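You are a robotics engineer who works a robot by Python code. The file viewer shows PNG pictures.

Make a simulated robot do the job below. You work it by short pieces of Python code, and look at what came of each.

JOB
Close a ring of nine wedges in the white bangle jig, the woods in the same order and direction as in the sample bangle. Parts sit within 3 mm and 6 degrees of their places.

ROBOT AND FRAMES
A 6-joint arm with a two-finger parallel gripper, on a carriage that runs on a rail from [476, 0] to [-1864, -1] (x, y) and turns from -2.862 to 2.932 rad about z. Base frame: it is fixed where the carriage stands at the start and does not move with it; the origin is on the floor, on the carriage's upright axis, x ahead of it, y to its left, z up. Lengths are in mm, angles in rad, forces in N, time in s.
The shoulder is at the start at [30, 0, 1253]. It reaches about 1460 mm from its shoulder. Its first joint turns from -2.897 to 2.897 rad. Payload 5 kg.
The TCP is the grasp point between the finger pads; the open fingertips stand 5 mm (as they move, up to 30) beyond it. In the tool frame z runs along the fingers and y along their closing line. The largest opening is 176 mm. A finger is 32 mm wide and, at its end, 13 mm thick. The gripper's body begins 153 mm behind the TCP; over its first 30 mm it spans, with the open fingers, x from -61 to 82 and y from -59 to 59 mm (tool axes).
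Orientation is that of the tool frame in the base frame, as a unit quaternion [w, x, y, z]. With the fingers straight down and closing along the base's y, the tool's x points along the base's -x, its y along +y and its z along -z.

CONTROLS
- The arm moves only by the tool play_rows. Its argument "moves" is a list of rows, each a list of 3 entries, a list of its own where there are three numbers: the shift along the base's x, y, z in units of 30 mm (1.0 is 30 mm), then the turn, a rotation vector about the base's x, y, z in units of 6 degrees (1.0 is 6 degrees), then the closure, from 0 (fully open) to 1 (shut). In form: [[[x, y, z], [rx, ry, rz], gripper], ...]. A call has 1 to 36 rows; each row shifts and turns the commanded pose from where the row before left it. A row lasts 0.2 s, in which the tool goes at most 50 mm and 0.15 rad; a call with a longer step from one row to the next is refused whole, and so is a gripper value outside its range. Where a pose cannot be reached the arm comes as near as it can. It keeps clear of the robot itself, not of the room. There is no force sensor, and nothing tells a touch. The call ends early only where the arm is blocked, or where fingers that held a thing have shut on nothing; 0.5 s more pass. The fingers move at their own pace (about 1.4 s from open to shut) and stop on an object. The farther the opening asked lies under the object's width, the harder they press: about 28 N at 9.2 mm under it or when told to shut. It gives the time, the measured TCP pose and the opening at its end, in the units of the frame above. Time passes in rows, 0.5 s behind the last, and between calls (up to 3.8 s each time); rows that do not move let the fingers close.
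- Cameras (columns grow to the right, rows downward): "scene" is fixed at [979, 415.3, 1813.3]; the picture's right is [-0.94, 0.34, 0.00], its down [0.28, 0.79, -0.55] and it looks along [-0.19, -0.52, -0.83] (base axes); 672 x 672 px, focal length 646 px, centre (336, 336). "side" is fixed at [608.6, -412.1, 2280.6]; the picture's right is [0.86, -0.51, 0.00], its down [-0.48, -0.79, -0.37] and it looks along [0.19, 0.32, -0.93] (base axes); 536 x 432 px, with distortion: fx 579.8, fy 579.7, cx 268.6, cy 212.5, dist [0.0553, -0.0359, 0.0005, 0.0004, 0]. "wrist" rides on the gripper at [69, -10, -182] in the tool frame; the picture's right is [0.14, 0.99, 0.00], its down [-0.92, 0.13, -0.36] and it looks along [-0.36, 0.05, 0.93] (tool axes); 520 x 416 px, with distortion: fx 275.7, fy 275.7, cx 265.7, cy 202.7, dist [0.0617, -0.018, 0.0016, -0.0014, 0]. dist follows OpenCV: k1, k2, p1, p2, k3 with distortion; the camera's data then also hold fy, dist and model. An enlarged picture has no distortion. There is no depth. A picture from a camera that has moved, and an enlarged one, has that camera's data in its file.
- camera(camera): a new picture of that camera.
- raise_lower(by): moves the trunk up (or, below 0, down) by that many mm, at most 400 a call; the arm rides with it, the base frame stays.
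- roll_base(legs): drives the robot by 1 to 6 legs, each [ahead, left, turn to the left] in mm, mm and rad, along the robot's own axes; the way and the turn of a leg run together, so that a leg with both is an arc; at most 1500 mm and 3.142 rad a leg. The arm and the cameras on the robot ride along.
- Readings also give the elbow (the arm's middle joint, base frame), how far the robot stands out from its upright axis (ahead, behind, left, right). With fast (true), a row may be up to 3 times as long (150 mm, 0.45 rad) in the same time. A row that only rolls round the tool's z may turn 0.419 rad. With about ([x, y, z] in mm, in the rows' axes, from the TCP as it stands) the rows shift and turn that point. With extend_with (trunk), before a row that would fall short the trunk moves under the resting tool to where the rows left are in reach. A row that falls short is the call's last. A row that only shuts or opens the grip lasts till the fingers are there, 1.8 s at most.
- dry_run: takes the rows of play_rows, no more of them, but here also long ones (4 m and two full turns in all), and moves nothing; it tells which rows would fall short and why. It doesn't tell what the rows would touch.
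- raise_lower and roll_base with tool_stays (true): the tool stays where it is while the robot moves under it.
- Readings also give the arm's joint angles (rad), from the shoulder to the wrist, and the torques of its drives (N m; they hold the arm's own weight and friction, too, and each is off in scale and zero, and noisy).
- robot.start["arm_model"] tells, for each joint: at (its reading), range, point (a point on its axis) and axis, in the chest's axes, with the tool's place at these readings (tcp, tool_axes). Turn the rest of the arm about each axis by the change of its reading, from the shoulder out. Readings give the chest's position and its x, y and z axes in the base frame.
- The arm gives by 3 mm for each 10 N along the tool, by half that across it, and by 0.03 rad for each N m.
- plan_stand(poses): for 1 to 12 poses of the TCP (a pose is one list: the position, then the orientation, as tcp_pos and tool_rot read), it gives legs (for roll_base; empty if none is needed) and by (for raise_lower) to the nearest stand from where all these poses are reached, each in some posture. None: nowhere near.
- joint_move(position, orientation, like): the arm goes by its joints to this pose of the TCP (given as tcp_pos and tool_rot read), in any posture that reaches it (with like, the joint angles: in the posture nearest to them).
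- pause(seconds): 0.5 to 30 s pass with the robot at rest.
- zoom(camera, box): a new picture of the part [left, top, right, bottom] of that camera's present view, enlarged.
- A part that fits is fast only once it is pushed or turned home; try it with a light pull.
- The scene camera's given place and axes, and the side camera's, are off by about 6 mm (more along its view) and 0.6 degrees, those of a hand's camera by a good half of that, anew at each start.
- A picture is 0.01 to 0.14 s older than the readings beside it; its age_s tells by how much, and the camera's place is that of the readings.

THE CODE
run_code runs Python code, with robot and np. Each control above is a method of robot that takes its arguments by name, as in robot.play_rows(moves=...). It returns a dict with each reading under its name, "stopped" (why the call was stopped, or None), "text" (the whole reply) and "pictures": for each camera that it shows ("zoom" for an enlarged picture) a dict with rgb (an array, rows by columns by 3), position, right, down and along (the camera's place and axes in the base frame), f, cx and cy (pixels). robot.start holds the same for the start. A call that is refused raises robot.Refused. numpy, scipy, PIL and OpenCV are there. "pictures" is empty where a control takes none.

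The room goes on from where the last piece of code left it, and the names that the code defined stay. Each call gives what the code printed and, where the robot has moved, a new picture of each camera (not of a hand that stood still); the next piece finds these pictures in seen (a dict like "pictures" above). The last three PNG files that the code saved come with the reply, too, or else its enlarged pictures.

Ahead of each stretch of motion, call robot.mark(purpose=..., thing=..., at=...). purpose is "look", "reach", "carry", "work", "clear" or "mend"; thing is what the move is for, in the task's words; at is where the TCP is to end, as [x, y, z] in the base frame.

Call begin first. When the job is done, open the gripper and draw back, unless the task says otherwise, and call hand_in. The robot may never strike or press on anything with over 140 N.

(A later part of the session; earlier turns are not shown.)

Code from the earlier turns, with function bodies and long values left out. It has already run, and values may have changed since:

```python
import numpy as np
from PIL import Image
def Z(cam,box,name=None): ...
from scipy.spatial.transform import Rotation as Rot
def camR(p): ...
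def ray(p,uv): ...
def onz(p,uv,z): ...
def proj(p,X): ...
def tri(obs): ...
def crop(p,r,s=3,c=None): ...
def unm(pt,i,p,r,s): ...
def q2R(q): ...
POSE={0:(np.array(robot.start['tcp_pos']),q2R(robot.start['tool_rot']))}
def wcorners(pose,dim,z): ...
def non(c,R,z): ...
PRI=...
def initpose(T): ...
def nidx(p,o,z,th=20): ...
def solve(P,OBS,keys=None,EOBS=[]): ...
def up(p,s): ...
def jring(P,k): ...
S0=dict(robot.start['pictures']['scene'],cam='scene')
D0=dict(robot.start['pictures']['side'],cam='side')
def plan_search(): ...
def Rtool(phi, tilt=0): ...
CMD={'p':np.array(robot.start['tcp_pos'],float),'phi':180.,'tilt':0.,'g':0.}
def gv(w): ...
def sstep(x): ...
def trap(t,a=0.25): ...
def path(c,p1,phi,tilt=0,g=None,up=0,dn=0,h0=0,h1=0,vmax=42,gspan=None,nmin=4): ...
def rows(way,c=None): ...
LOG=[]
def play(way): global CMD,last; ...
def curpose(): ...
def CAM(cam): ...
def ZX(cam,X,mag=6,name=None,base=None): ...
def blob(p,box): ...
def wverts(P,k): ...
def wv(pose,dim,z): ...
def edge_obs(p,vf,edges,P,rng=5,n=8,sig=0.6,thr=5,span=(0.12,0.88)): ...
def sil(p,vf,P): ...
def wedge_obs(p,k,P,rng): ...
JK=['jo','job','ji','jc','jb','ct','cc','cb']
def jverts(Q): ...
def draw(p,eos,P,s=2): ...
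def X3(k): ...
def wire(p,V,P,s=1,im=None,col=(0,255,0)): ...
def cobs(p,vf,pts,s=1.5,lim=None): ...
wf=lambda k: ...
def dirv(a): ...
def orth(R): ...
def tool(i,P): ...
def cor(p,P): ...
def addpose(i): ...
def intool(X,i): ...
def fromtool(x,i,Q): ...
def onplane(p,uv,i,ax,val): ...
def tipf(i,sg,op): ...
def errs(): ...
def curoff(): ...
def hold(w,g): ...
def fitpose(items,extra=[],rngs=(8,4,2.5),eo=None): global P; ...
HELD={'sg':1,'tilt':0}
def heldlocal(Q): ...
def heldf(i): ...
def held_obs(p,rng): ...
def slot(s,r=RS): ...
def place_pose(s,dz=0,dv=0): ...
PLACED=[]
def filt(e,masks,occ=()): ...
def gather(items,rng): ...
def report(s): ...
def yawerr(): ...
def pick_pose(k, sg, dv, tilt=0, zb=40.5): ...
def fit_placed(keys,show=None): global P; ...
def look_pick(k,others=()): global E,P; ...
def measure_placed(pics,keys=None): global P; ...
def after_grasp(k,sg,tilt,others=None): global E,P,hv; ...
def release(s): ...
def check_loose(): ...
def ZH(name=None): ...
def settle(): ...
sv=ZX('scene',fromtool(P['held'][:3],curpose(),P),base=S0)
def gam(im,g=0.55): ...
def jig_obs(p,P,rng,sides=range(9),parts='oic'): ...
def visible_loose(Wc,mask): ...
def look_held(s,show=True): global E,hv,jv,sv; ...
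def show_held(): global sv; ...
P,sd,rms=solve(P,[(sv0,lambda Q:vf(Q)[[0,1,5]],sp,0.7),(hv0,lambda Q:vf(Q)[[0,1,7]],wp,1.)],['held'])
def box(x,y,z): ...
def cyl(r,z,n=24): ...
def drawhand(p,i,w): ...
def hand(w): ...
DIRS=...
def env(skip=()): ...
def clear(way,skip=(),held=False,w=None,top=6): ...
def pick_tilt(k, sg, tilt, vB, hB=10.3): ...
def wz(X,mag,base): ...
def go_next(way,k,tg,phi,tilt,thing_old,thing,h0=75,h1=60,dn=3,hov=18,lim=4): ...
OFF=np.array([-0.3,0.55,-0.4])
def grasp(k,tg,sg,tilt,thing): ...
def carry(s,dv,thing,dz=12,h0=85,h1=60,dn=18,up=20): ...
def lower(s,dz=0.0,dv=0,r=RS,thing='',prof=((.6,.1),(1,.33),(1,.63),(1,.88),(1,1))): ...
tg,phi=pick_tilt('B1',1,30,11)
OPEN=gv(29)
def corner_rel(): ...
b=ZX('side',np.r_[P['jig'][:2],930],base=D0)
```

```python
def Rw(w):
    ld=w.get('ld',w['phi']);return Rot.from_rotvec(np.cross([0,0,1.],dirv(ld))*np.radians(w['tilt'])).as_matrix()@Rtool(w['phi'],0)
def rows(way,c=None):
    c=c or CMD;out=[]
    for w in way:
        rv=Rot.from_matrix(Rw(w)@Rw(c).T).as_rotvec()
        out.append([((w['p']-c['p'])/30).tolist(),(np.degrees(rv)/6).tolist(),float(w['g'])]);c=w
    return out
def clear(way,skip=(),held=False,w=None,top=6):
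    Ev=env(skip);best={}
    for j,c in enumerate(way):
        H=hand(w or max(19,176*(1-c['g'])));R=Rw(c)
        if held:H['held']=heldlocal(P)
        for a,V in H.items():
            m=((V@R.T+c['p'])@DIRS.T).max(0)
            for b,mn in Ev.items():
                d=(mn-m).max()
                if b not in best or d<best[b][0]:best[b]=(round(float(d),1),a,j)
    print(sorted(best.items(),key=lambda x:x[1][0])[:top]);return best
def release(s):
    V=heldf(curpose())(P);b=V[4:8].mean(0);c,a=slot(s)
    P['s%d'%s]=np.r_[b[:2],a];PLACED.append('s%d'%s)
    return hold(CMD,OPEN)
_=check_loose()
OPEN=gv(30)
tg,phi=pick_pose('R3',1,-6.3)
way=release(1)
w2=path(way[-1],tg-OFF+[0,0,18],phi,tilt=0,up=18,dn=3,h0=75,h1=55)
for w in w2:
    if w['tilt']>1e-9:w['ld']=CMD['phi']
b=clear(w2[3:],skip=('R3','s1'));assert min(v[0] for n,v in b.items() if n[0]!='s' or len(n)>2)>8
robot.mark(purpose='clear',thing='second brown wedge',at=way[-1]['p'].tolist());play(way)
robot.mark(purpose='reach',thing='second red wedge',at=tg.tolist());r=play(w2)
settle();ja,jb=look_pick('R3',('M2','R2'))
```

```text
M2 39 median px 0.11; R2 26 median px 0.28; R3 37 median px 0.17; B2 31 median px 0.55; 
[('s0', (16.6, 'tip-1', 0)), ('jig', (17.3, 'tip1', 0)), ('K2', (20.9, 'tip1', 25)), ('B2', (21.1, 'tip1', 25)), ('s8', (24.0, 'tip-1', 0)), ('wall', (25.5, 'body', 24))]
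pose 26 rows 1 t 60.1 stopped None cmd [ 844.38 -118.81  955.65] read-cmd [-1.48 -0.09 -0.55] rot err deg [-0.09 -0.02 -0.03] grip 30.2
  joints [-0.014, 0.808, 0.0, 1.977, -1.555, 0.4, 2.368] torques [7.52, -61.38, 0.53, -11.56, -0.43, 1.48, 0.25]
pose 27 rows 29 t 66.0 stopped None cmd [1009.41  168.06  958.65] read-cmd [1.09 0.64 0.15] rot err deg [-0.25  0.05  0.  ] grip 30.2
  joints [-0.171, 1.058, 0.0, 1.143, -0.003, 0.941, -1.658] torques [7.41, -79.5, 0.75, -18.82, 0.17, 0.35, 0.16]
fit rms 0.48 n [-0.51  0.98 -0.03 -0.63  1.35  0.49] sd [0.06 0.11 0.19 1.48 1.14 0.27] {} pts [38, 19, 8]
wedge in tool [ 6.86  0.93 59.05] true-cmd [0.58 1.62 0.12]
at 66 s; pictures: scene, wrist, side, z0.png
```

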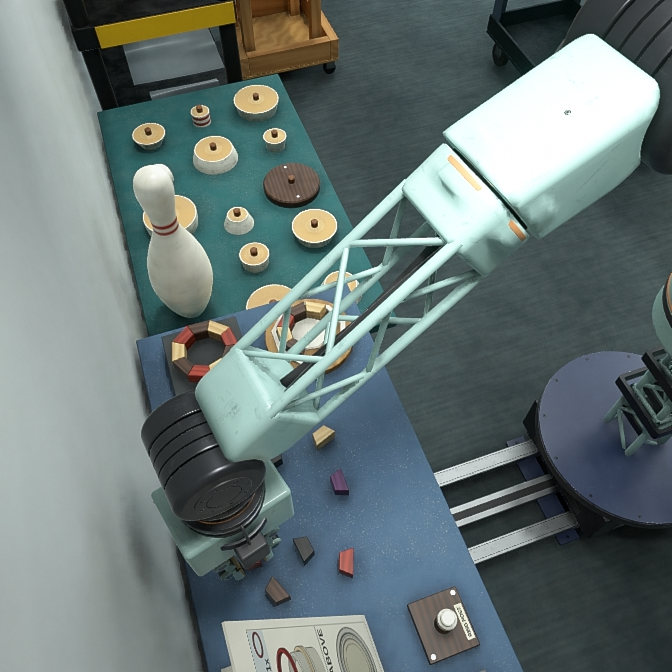

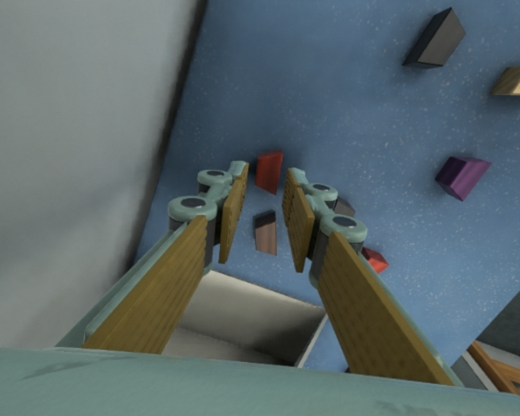

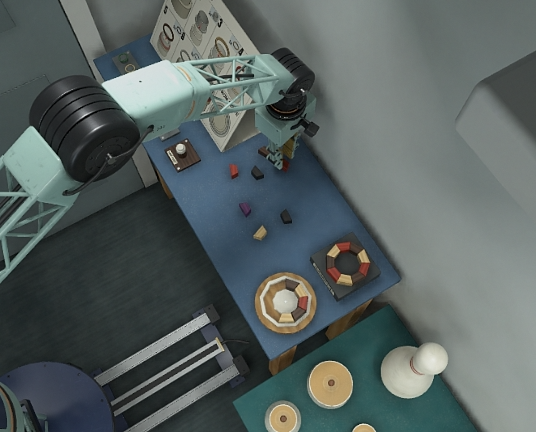

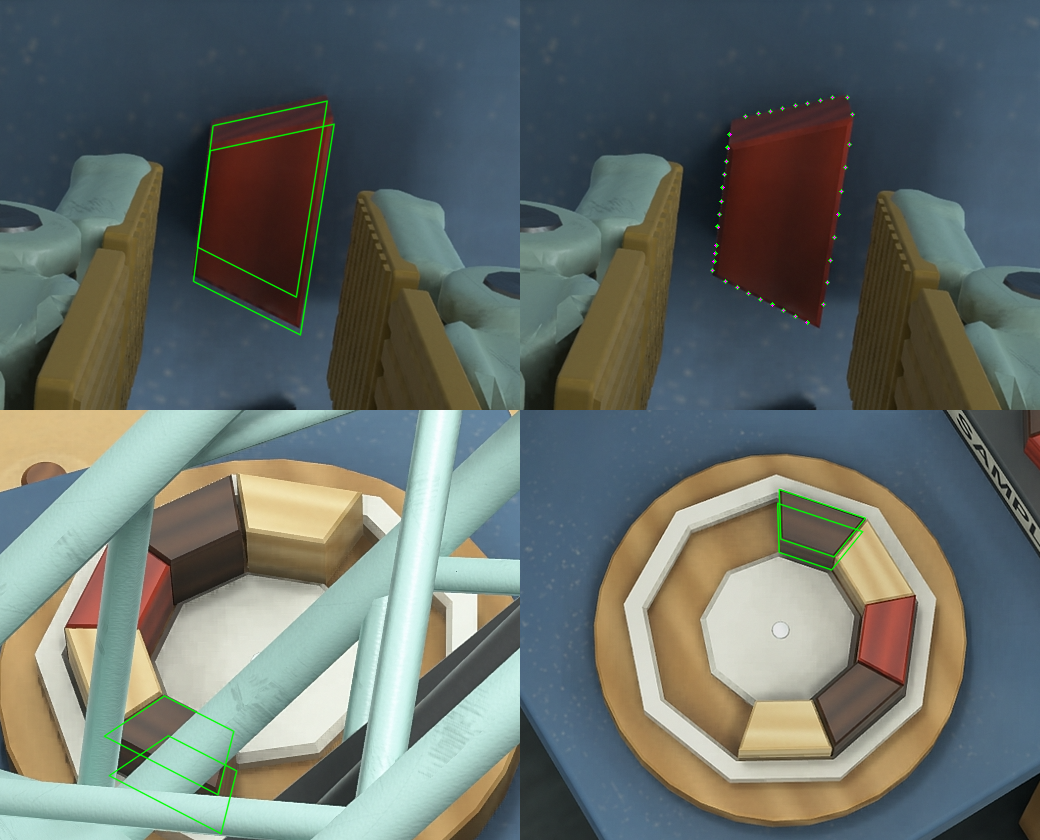

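```python
r=grasp('R3',tg,1,0,'second red wedge')
assert P['held'][0]>5.3 and P['held'][2]>38
r=carry(5,-3,'second red wedge',h0=70,h1=50);new=look_held(5)
```

```text
pose 28 rows 5 t 67.8 stopped None cmd [1009.23  167.84  940.35] read-cmd [-1.53  0.66 -0.95] rot err deg [-0.09  0.07  0.  ] grip 19.1
  joints [-0.171, 1.072, 0.0, 1.154, -0.003, 0.915, -1.658] torques [7.32, -78.6, 0.73, -18.64, 0.12, 0.3, 0.15]
refs []
predicted held [ 6.51 -1.45 39.65]
held [ 6.87  0.18 39.76 -0.3 ] 0.42298197571619517 true-cmd [-1.53  0.66 -0.95]
[('s6', (2.4, 'held', 19)), ('jig', (4.5, 'held', 19)), ('B2', (19.0, 'tip1', 0)), ('K2', (21.0, 'kn1', 0)), ('s7', (22.2, 'tip-1', 18)), ('wall', (25.7, 'body', 0)), ('s8', (35.3, 'tip-1', 19)), ('s1', (39.0, 'held', 12))]
pose 29 rows 20 t 72.1 stopped None cmd [ 779.83 -159.18  965.32] read-cmd [-0.63  0.98  1.18] rot err deg [ 0.12 -0.23 -0.07] grip 19.1
  joints [0.211, 0.78, 0.0, 1.834, 0.002, 0.527, -2.133] torques [7.12, -62.22, 0.27, -12.68, 0.09, 0.17, 0.27]
fit rms 1.52 n [-0.9  -0.58 -0.51 -0.44  1.46  0.02] sd [0.12 0.15 0.22 1.71 1.7  1.56] {} pts [40]
fit rms 0.32 n [-1.02 -0.69 -0.36 -0.37  0.9  -0.08] sd [0.12 0.12 0.2  1.66 1.7  1.5 ] {} pts [45]
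held vs channel centre: radial 1.56 tang -3.25 height 13.21 yaw -0.08 bottom z [13.07 13.18 13.31 13.28]
true-cmd [-1.65  0.29  0.82]
at 72 s; pictures: scene, wrist, side, z1.png, z0.png
```

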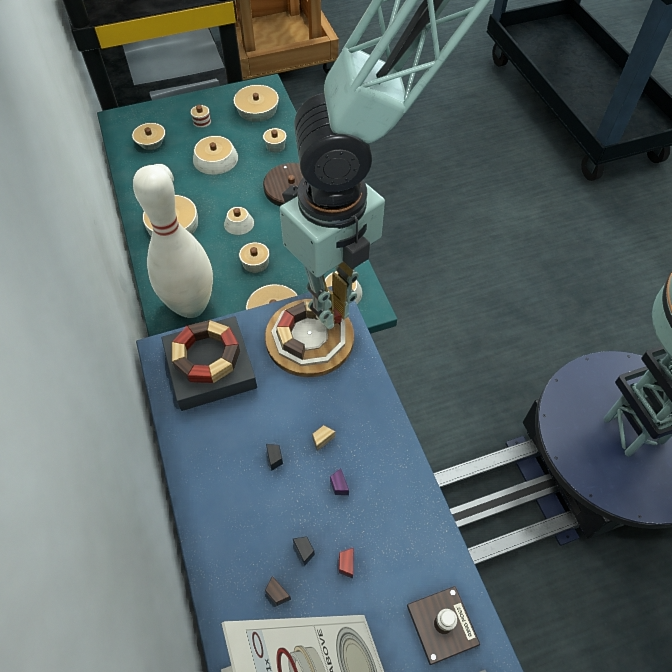

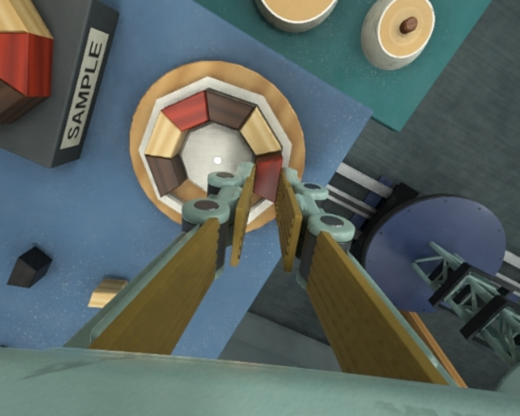

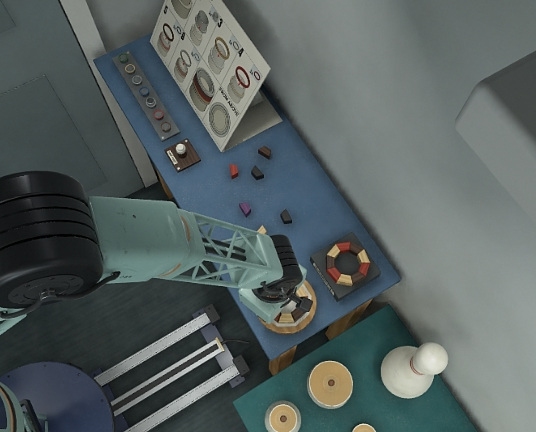

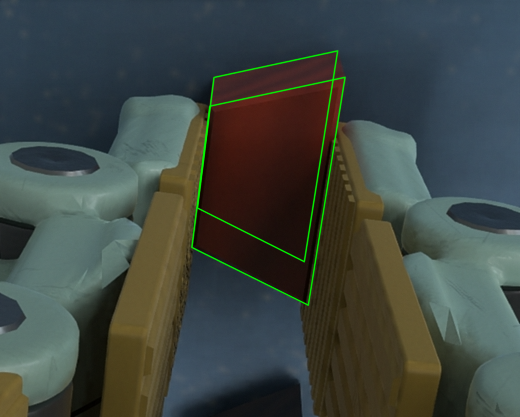

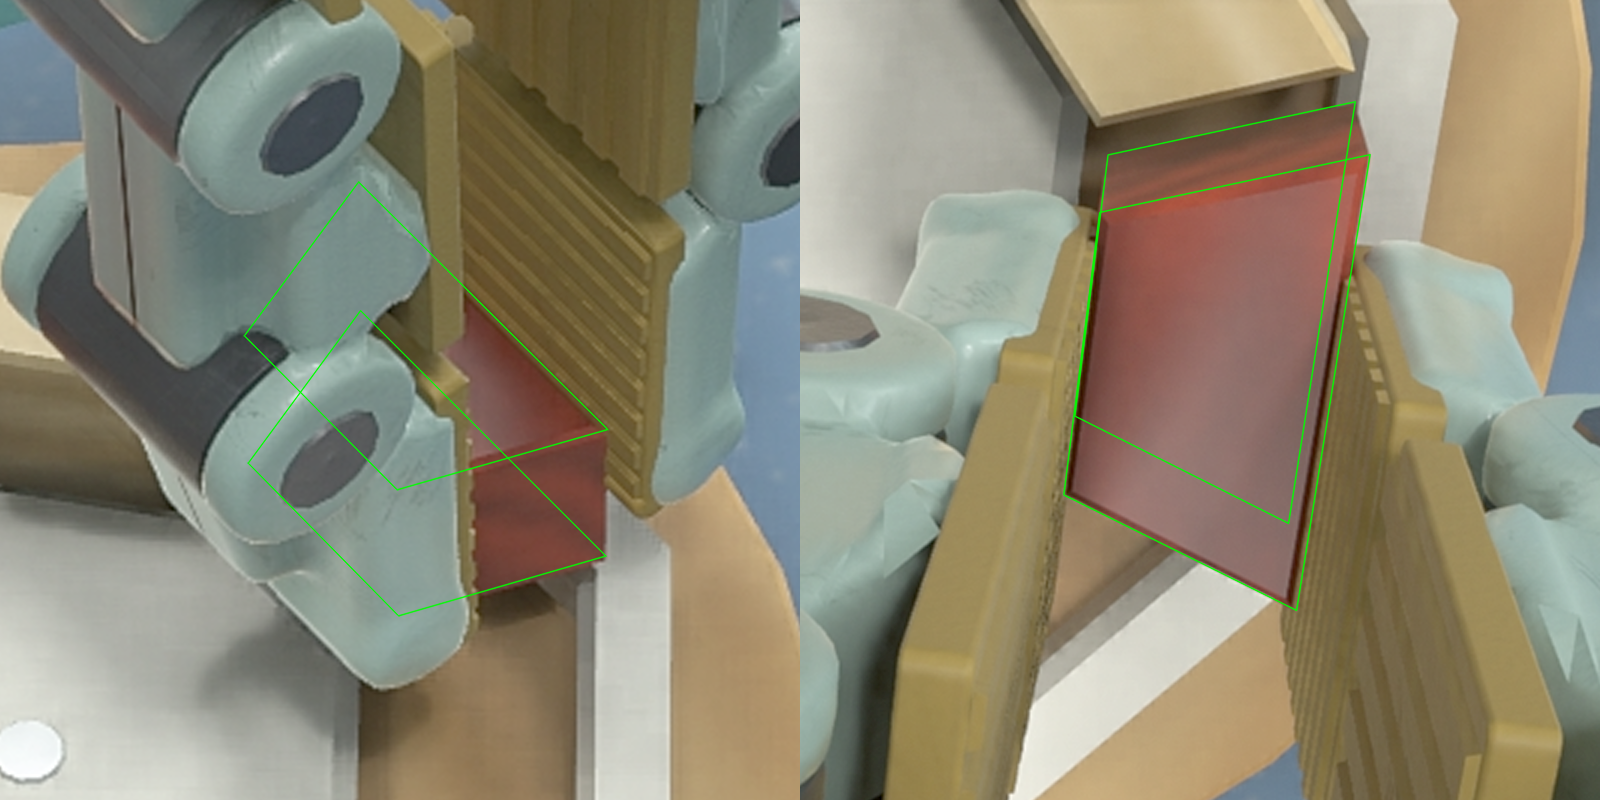

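```python
VR=np.array([-0.28,0.04,0.96])
P['held'][:3]+=0.6*VR
r=lower(5,dv=0.3,thing='second red wedge');new=look_held(5)
```

```text
pose 30 rows 5 t 73.4 stopped None cmd [ 781.68 -162.39  953.1 ] read-cmd [-1.68  0.09  1.5 ] rot err deg [ 0.12 -0.23  0.03] grip 19.1
  joints [0.215, 0.799, 0.0, 1.827, 0.002, 0.515, -2.136] torques [7.14, -61.77, 1.08, -12.39, 0.01, 0.34, 0.2]
fit rms 1.20 n [ 0.86 -0.16 -0.38 -0.67  0.66 -0.01] sd [0.12 0.15 0.25 1.71 1.72 1.58] {} pts [35]
fit rms 0.28 n [ 0.83 -0.24 -0.43 -0.22  0.07  0.02] sd [0.12 0.15 0.25 1.7  1.71 1.57] {} pts [35]
held vs channel centre: radial 0.31 tang 0.94 height 0.67 yaw -0.07 bottom z [0.52 0.65 0.77 0.73]
true-cmd [-0.85 -0.15  1.07]
at 73 s; pictures: scene, wrist, side, z0.png
```

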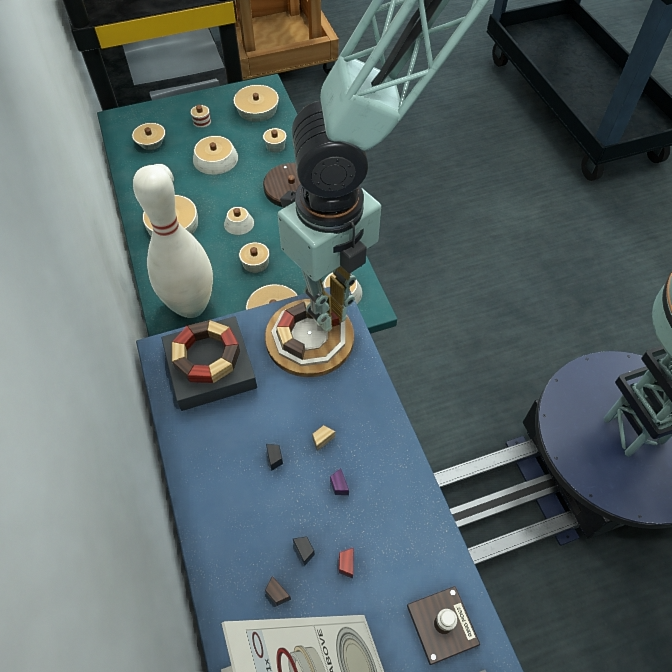

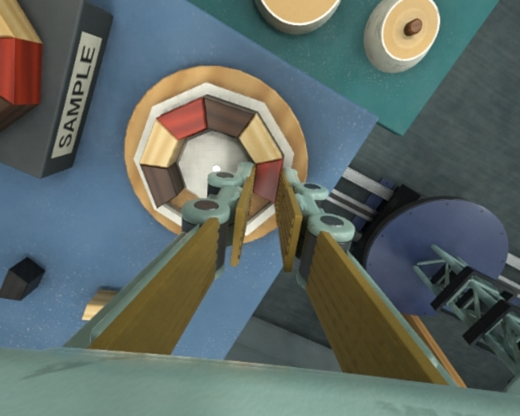

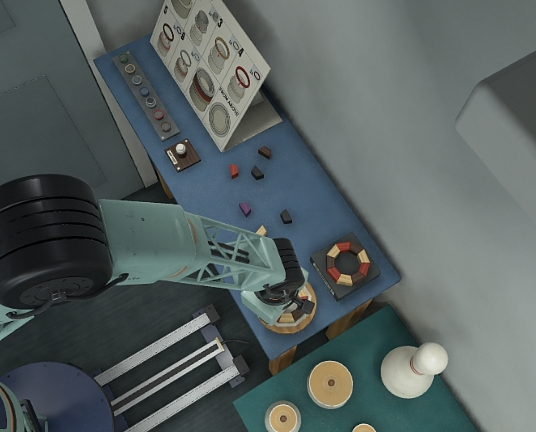

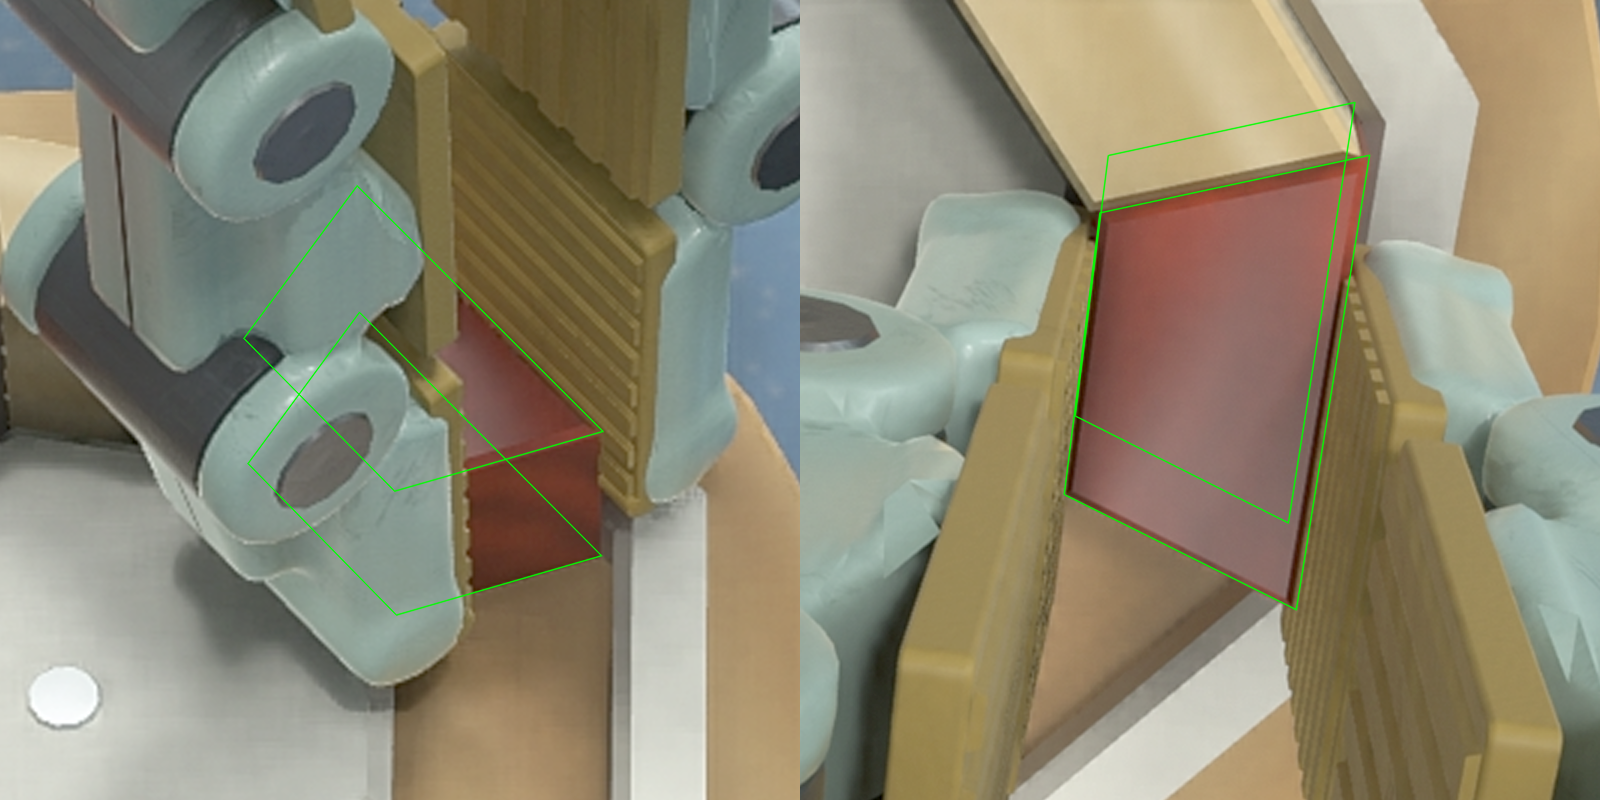

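```python
_=check_loose()
tg,phi=pick_tilt('B2',1,9,7.5)
r=go_next(release(5),'B2',tg,phi,9,'second red wedge','third brown wedge',h0=75,h1=55,dn=6,lim=10)
settle();ja,jb=look_pick('B2',('M2','R2'))
```

```text
M2 39 median px 0.12; R2 26 median px 0.29; B2 32 median px 0.59; 
[('K2', (17.2, 'tip1', 15)), ('s6', (21.1, 'tip-1', 0)), ('poster', (22.3, 'body', 15)), ('wall', (27.7, 'wrist', 15)), ('s7', (28.6, 'tip-1', 0)), ('jig', (31.4, 'tip-1', 0))]
pose 31 rows 1 t 74.2 stopped None cmd [ 781.68 -162.39  953.1 ] read-cmd [-0.78 -0.21 -0.2 ] rot err deg [ 0.03 -0.16  0.03] grip 30.6
  joints [0.213, 0.799, 0.0, 1.827, 0.0, 0.513, -2.135] torques [7.24, -63.2, 1.15, -12.77, 0.23, 0.4, 0.2]
pose 32 rows 18 t 78.3 stopped None cmd [987.45 221.7  959.8 ] read-cmd [-1.25 -1.    1.2 ] rot err deg [-0.16  0.22  0.02] grip 30.6
  joints [-0.176, 1.061, 0.0, 1.141, 0.18, 0.99, -1.929] torques [7.19, -77.64, 0.87, -18.3, 0.61, 0.57, 0.17]
fit rms 1.72 n [ 2.54  1.07  2.47  1.75 13.93  0.1 ] sd [0.06 0.11 0.17 1.66 1.07 0.57] {} pts [43, 15]
wedge in tool [12.97  0.19 62.45] true-cmd [1.3  0.07 3.68]
at 78 s; pictures: scene, wrist, side, z0.png
```

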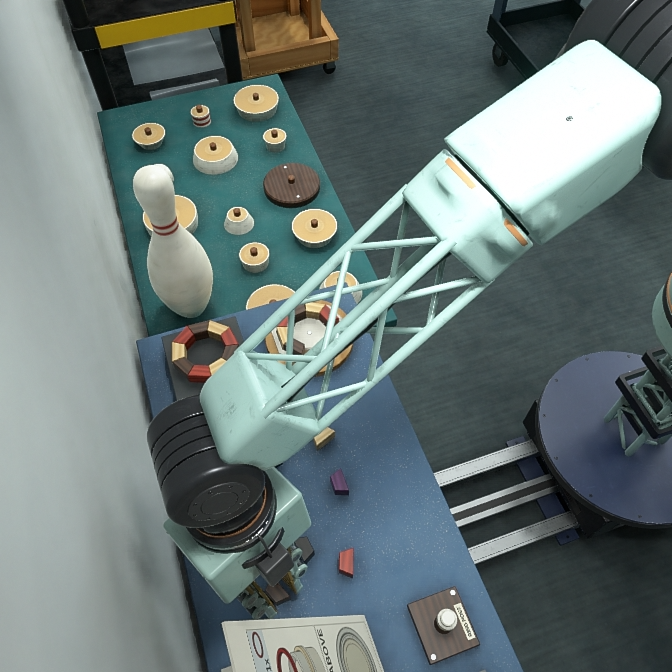

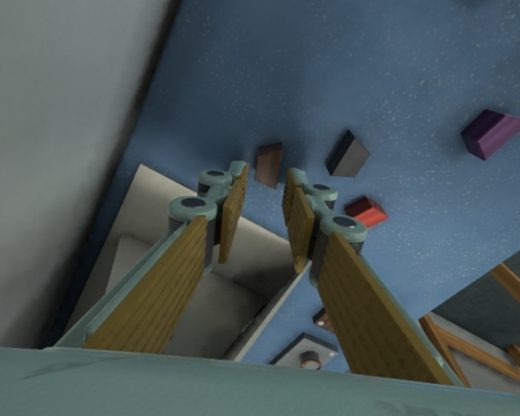

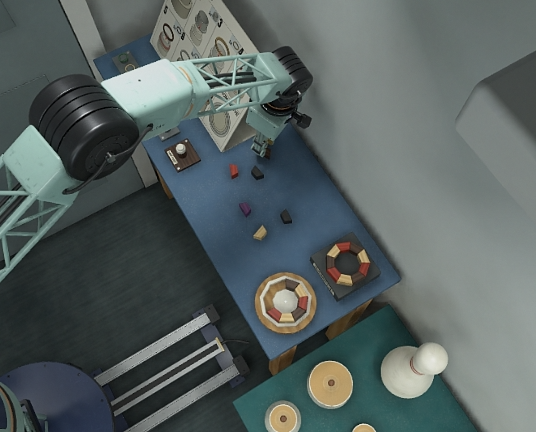

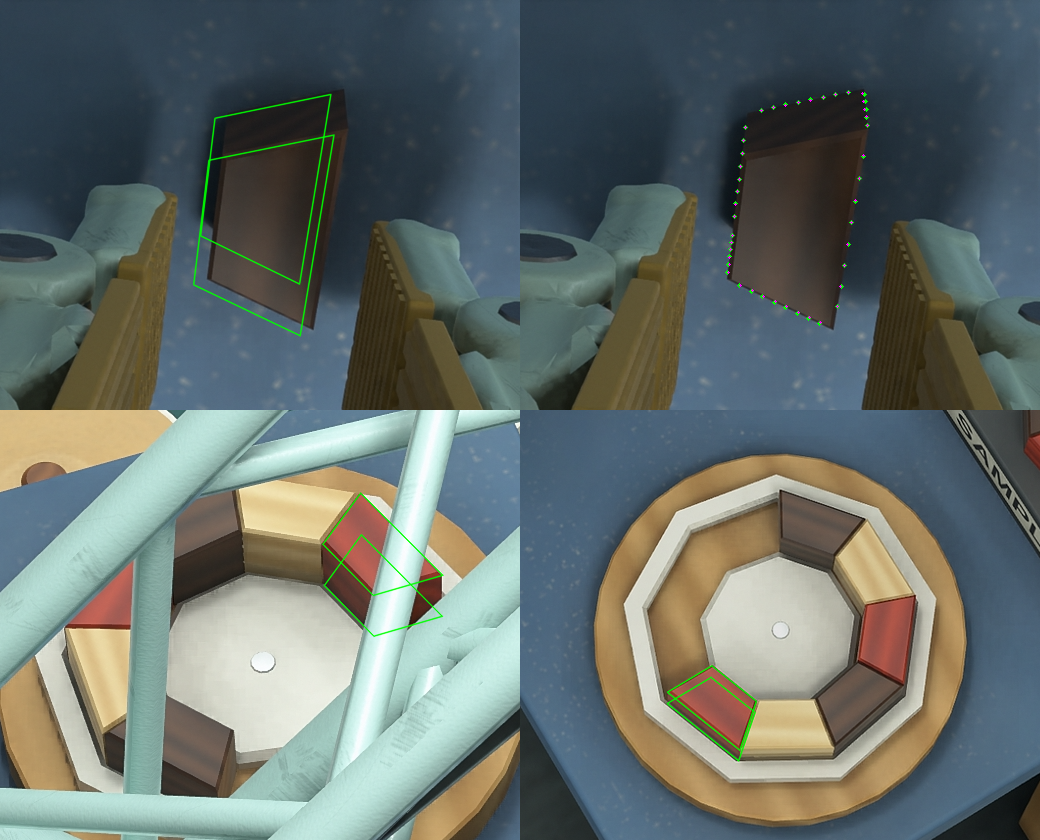

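```python
i=curpose();addpose(i);Wc=CAM('wrist');vb=ZX('wrist',X3('B2'),5,base=Wc);vr=ZX('wrist',X3('R2'),5,base=Wc)
sb=ZX('scene',X3('B2'),base=S0)
Image.fromarray(np.hstack([wire(vb,wverts(P,'B2'),P,2,gam(up(vb,2)))[:820],wire(vr,wverts(P,'R2'),P,2,gam(up(vr,2)))[:820]])).save('z0.png')
o=[cobs(vb,wf('B2'),[(348,128),(314,330),(207,279),(222,154)],1.,lim=4)]
P,sd,rms=solve(P,o,['n%d'%i]);print(P['n%d'%i],rms,curoff(),intool(np.r_[P['B2'][:2],P['zt']],i))
E=fitpose([(vb,'B2',None),(vr,'R2',None)],rngs=(3,2));print(curoff(),intool(np.r_[P['B2'][:2],P['zt']],i))
Image.fromarray(np.hstack([draw(vb,E,P,2)[:820],draw(vr,E,P,2)[:820]])).save('z1.png')
```

```text
[ 1.27  1.97  0.26  0.64 -0.47 -0.53] 1.1137668292569547 [0.03 0.97 1.46] [13.52  0.22 60.14]
fit rms 0.63 n [ 1.32  2.04  0.01 -0.27 -0.25 -1.09] sd [0.05 0.1  0.13 1.54 0.97 0.44] {} pts [43, 33]
[0.08 1.03 1.21] [13.47  0.26 59.89]
at 78 s; pictures: none, as the robot has not moved
```

```python
def addpose(i):
    # start from the commanded pose, which is at least as good as the noisy reading
    c=LOG[i-1][1];t,R=POSE[i];m=np.r_[0.6*(c['p']+[-0.5,0.7,0.2]-t),0.5e3*Rot.from_matrix(Rw(c)@R.T).as_rotvec()]
    P['n%d'%i]=m.copy();PRI['n%d'%i]=(m,np.array([.6,.6,.7,1.8,1.8,1.8]))
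r=grasp('B2',tg,1,9,'third brown wedge');corner_rel()
R_=Rtool(180,9+P['held'][3]);d_=R_@(np.array([16,0,29.2])-P['held'][:3]);assert -d_[0]<9 and d_[2]>8.5
r=carry(4,-3,'third brown wedge',h0=70,h1=50);new=look_held(4)
```

```text
pose 33 rows 5 t 80.0 stopped None cmd [987.37 221.61 941.5 ] read-cmd [-0.87 -2.11  0.1 ] rot err deg [-0.07  0.16  0.01] grip 19.1
  joints [-0.175, 1.077, 0.0, 1.147, 0.183, 0.967, -1.936] torques [6.82, -77.65, 0.91, -19.14, 0.47, 0.53, 0.23]
refs []
predicted held [ 9.46 -0.9  40.93]
held [ 9.38  0.12 41.39 -0.15] 0.3928412396124832 true-cmd [-0.65 -0.42  0.16]
low pad corner: along 8.42 height 11.02
high pad corner: along -23.20 height 15.95
[('s5', (3.6, 'held', 20)), ('jig', (4.5, 'held', 19)), ('K2', (17.4, 'kn1', 0)), ('poster', (21.8, 'back', 0)), ('s6', (23.0, 'tip-1', 20)), ('s1', (26.0, 'tip-1', 19)), ('wall', (27.8, 'wrist', 1)), ('s7', (35.8, 'kn-1', 20))]
pose 34 rows 21 t 84.4 stopped None cmd [ 785.08 -135.27  967.9 ] read-cmd [-0.88  0.37 -1.4 ] rot err deg [-0.09  0.11  0.04] grip 19.1
  joints [0.244, 0.78, 0.0, 1.847, 0.319, 0.52, -1.747] torques [6.58, -61.99, 0.71, -13.37, 0.31, 0.5, 0.16]
fit rms 2.42 n [ 2.12  0.41 -2.71  2.07 -0.05  0.03] sd [0.15 0.11 0.26 1.73 1.74 1.6 ] {} pts [33]
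fit rms 1.19 n [ 1.33  0.31 -1.63  1.75 -0.52  0.57] sd [0.19 0.12 0.39 1.77 1.75 1.62] {} pts [18]
held vs channel centre: radial -0.28 tang -3.36 height 9.37 yaw 0.07 bottom z [9.34 9.33 9.39 9.43]
true-cmd [ 0.45  0.67 -3.03]
at 84 s; pictures: scene, wrist, side, z1.png, z0.png
```

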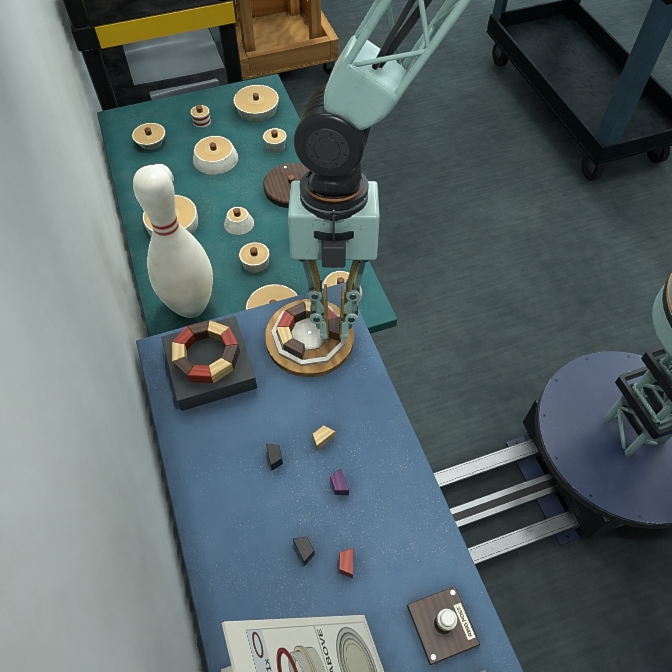

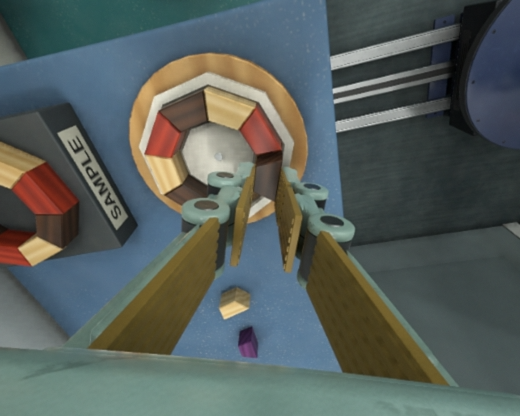

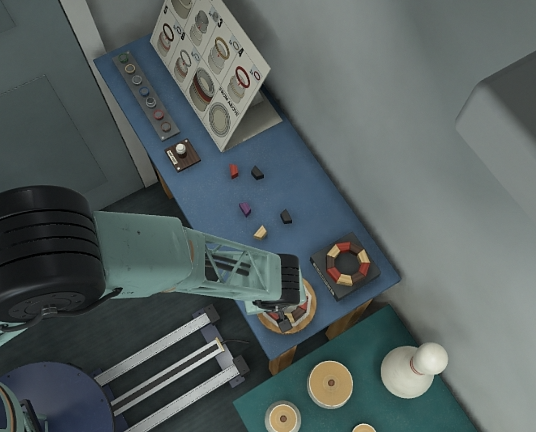

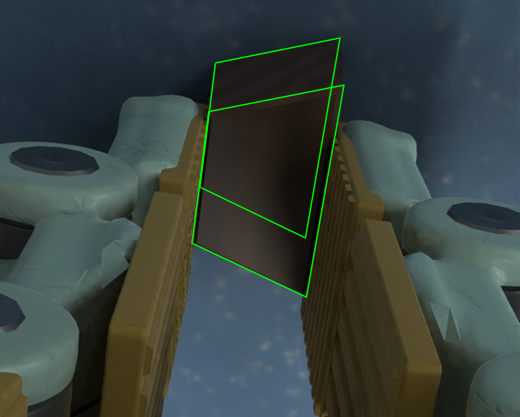

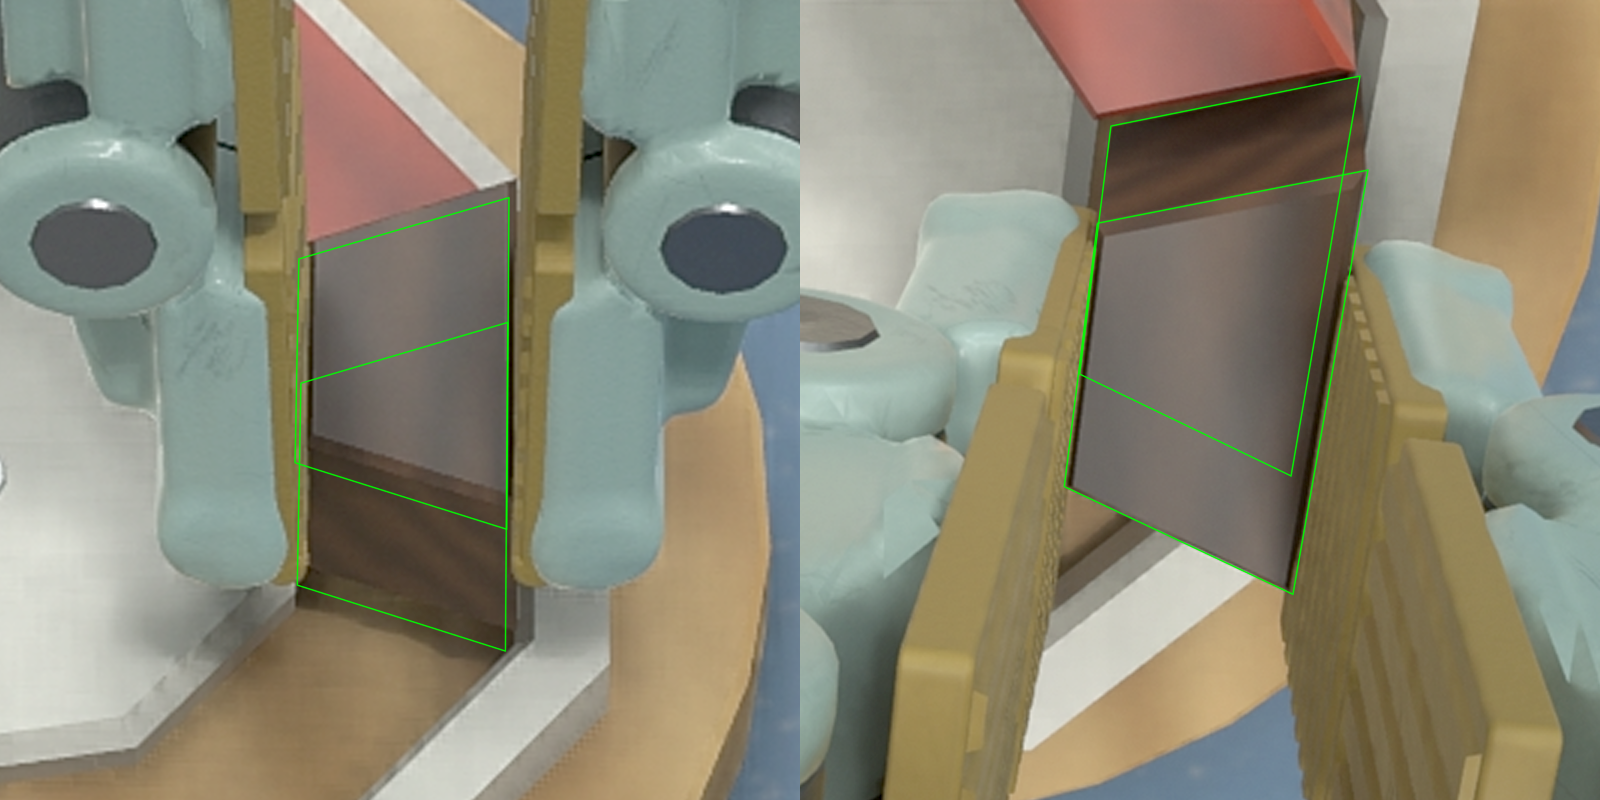

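```python
def jig_obs(p,P,rng,sides=range(9),parts='oic'):
    pos=cor(p,P)['position'];V=jverts(P);E=[]
    for i in sides:
        j=(i+1)%9;a=np.radians(P['jig'][2]+20+40*i);n=np.array([np.cos(a),np.sin(a),0])
        def sl(k):o=9*JK.index(k);d=pos-(V[o+i]+V[o+j])/2;return d@n/d[2]
        def add(k):o=9*JK.index(k);E.append((o+i,o+j))
        if sl('jo')<0.01 or (sl('jo')>0.25 and rng<3):add('jo')
        if 0.25<sl('jc')<0.7 or sl('jc')<0.0:add('jc')
        if -0.7<sl('cc')<0.03:add('cc')
    return edge_obs(p,jverts,E,P,rng)
def jig_sil(p,rng):
    # outline of the white wall against the wood, found in a colour-only picture
    if 'chroma' not in p:
        im=p['rgb'].astype(float);ch=255*np.clip((im[...,0]-im[...,2])/(im.sum(2)/3+5),0,1);p['chroma']=dict(p,rgb=np.repeat(ch[...,None],3,2))
    q=p['chroma'];vf=lambda Q:jverts(Q)[:18]
    e=filt(edge_obs(q,vf,sil(q,vf,P),P,rng,sig=1.0,thr=12),p['mask'],p['occ'])
    return [(p,)+e[1:]] if e else []
def look_held(s,show=True):
    global E,jv,hv,sv
    addpose(curpose());Wc=settle();jv=wz(X3('jig'),2.5,Wc);hv=ZH()
    fitpose([],rngs=(7,3),eo=lambda rng:jig_sil(jv,rng))
    new=[(jv,'jig',range(9))]
    E=fitpose(new,rngs=(2,2),eo=lambda rng:jig_sil(jv,rng));report(s)
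    print('true-cmd',curoff())
    if show:show_held()
    return new
new=look_held(4);Image.fromarray(draw(jv,E,P,2)).save('z1.png')
```

```text
fit rms 0.22 n [ 0.37  0.26  0.19  1.02 -0.73 -0.03] sd [0.13 0.12 0.36 1.77 1.75 1.63] {} pts [38]
fit rms 0.24 n [ 0.38  0.19  0.28  1.22 -0.6   0.28] sd [0.11 0.11 0.23 1.74 1.71 1.48] {} pts [21, 38]
held vs channel centre: radial 0.57 tang -2.90 height 11.28 yaw 0.06 bottom z [11.25 11.25 11.29 11.32]
true-cmd [-0.5   0.56 -1.12]
at 84 s; pictures: z0.png, z1.png
```

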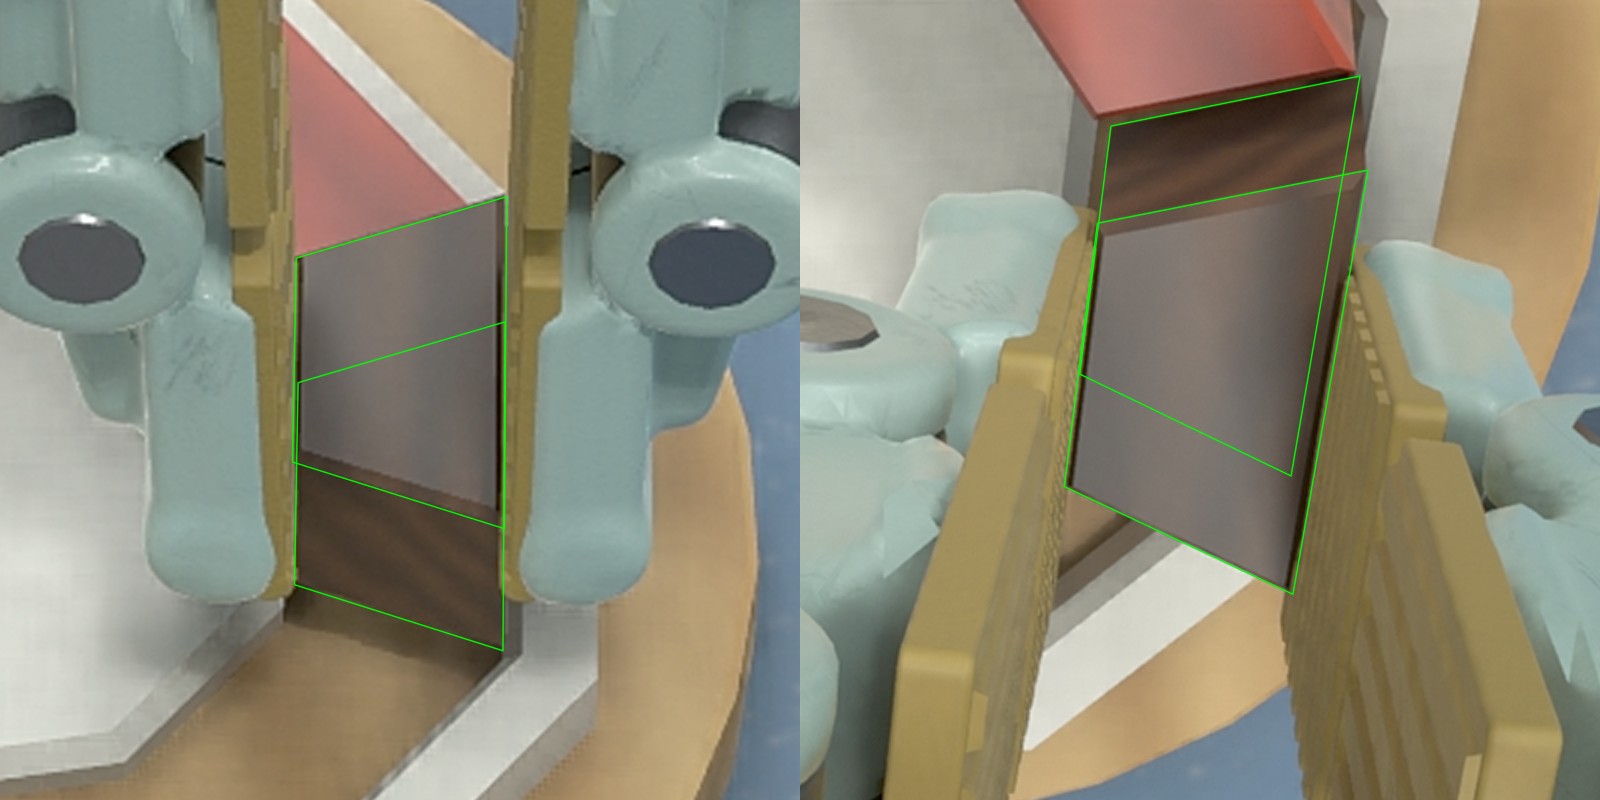

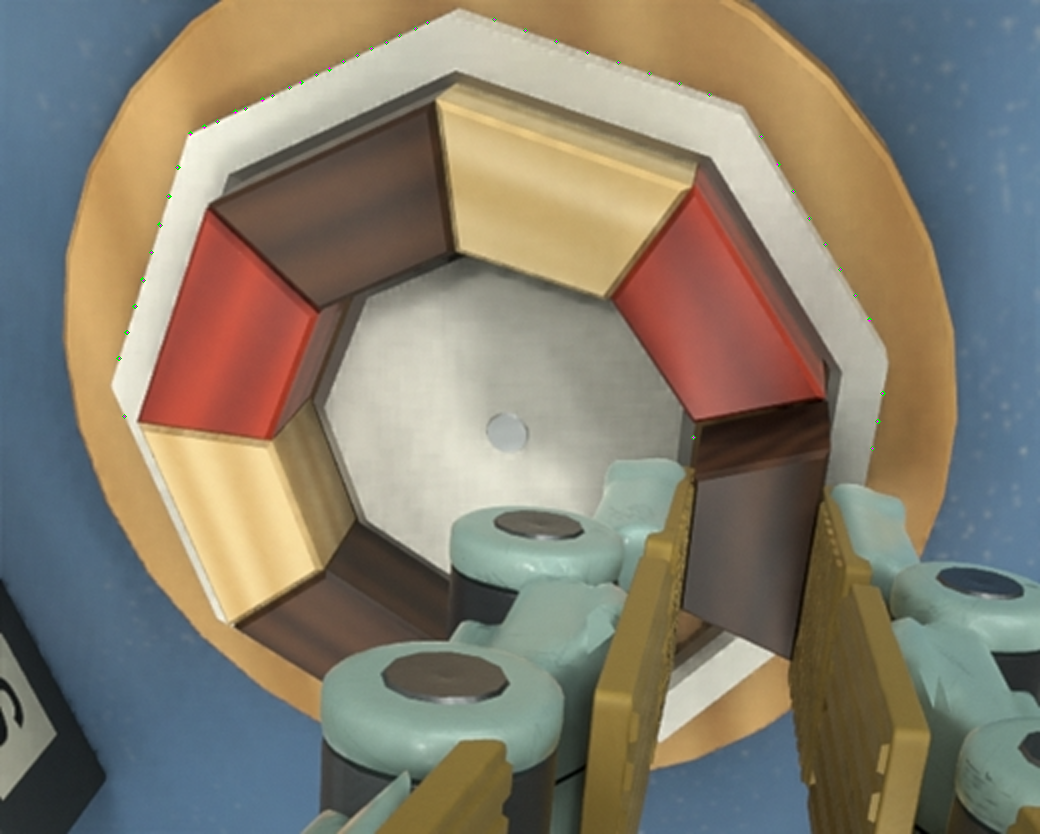

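```python
r=lower(4,dv=0.6,thing='third brown wedge');new=look_held(4)
```

```text
pose 35 rows 5 t 85.8 stopped None cmd [ 784.08 -138.66  955.1 ] read-cmd [0.62 0.86 1.  ] rot err deg [-0.09  0.11  0.14] grip 19.1
  joints [0.25, 0.794, 0.0, 1.847, 0.326, 0.51, -1.759] torques [7.43, -61.36, 0.97, -12.41, 0.42, 0.36, 0.05]
fit rms 0.18 n [-0.22  0.12 -0.34  0.79 -1.15 -0.74] sd [0.12 0.11 0.34 1.77 1.75 1.64] {} pts [37]
fit rms 0.22 n [-0.25  0.1  -0.12  0.69 -1.19 -0.54] sd [0.1  0.11 0.24 1.77 1.72 1.55] {} pts [11, 37]
held vs channel centre: radial -0.36 tang -0.04 height 0.48 yaw 0.01 bottom z [0.46 0.46 0.5  0.52]
true-cmd [0.37 0.96 0.88]
at 86 s; pictures: scene, wrist, side, z0.png
```

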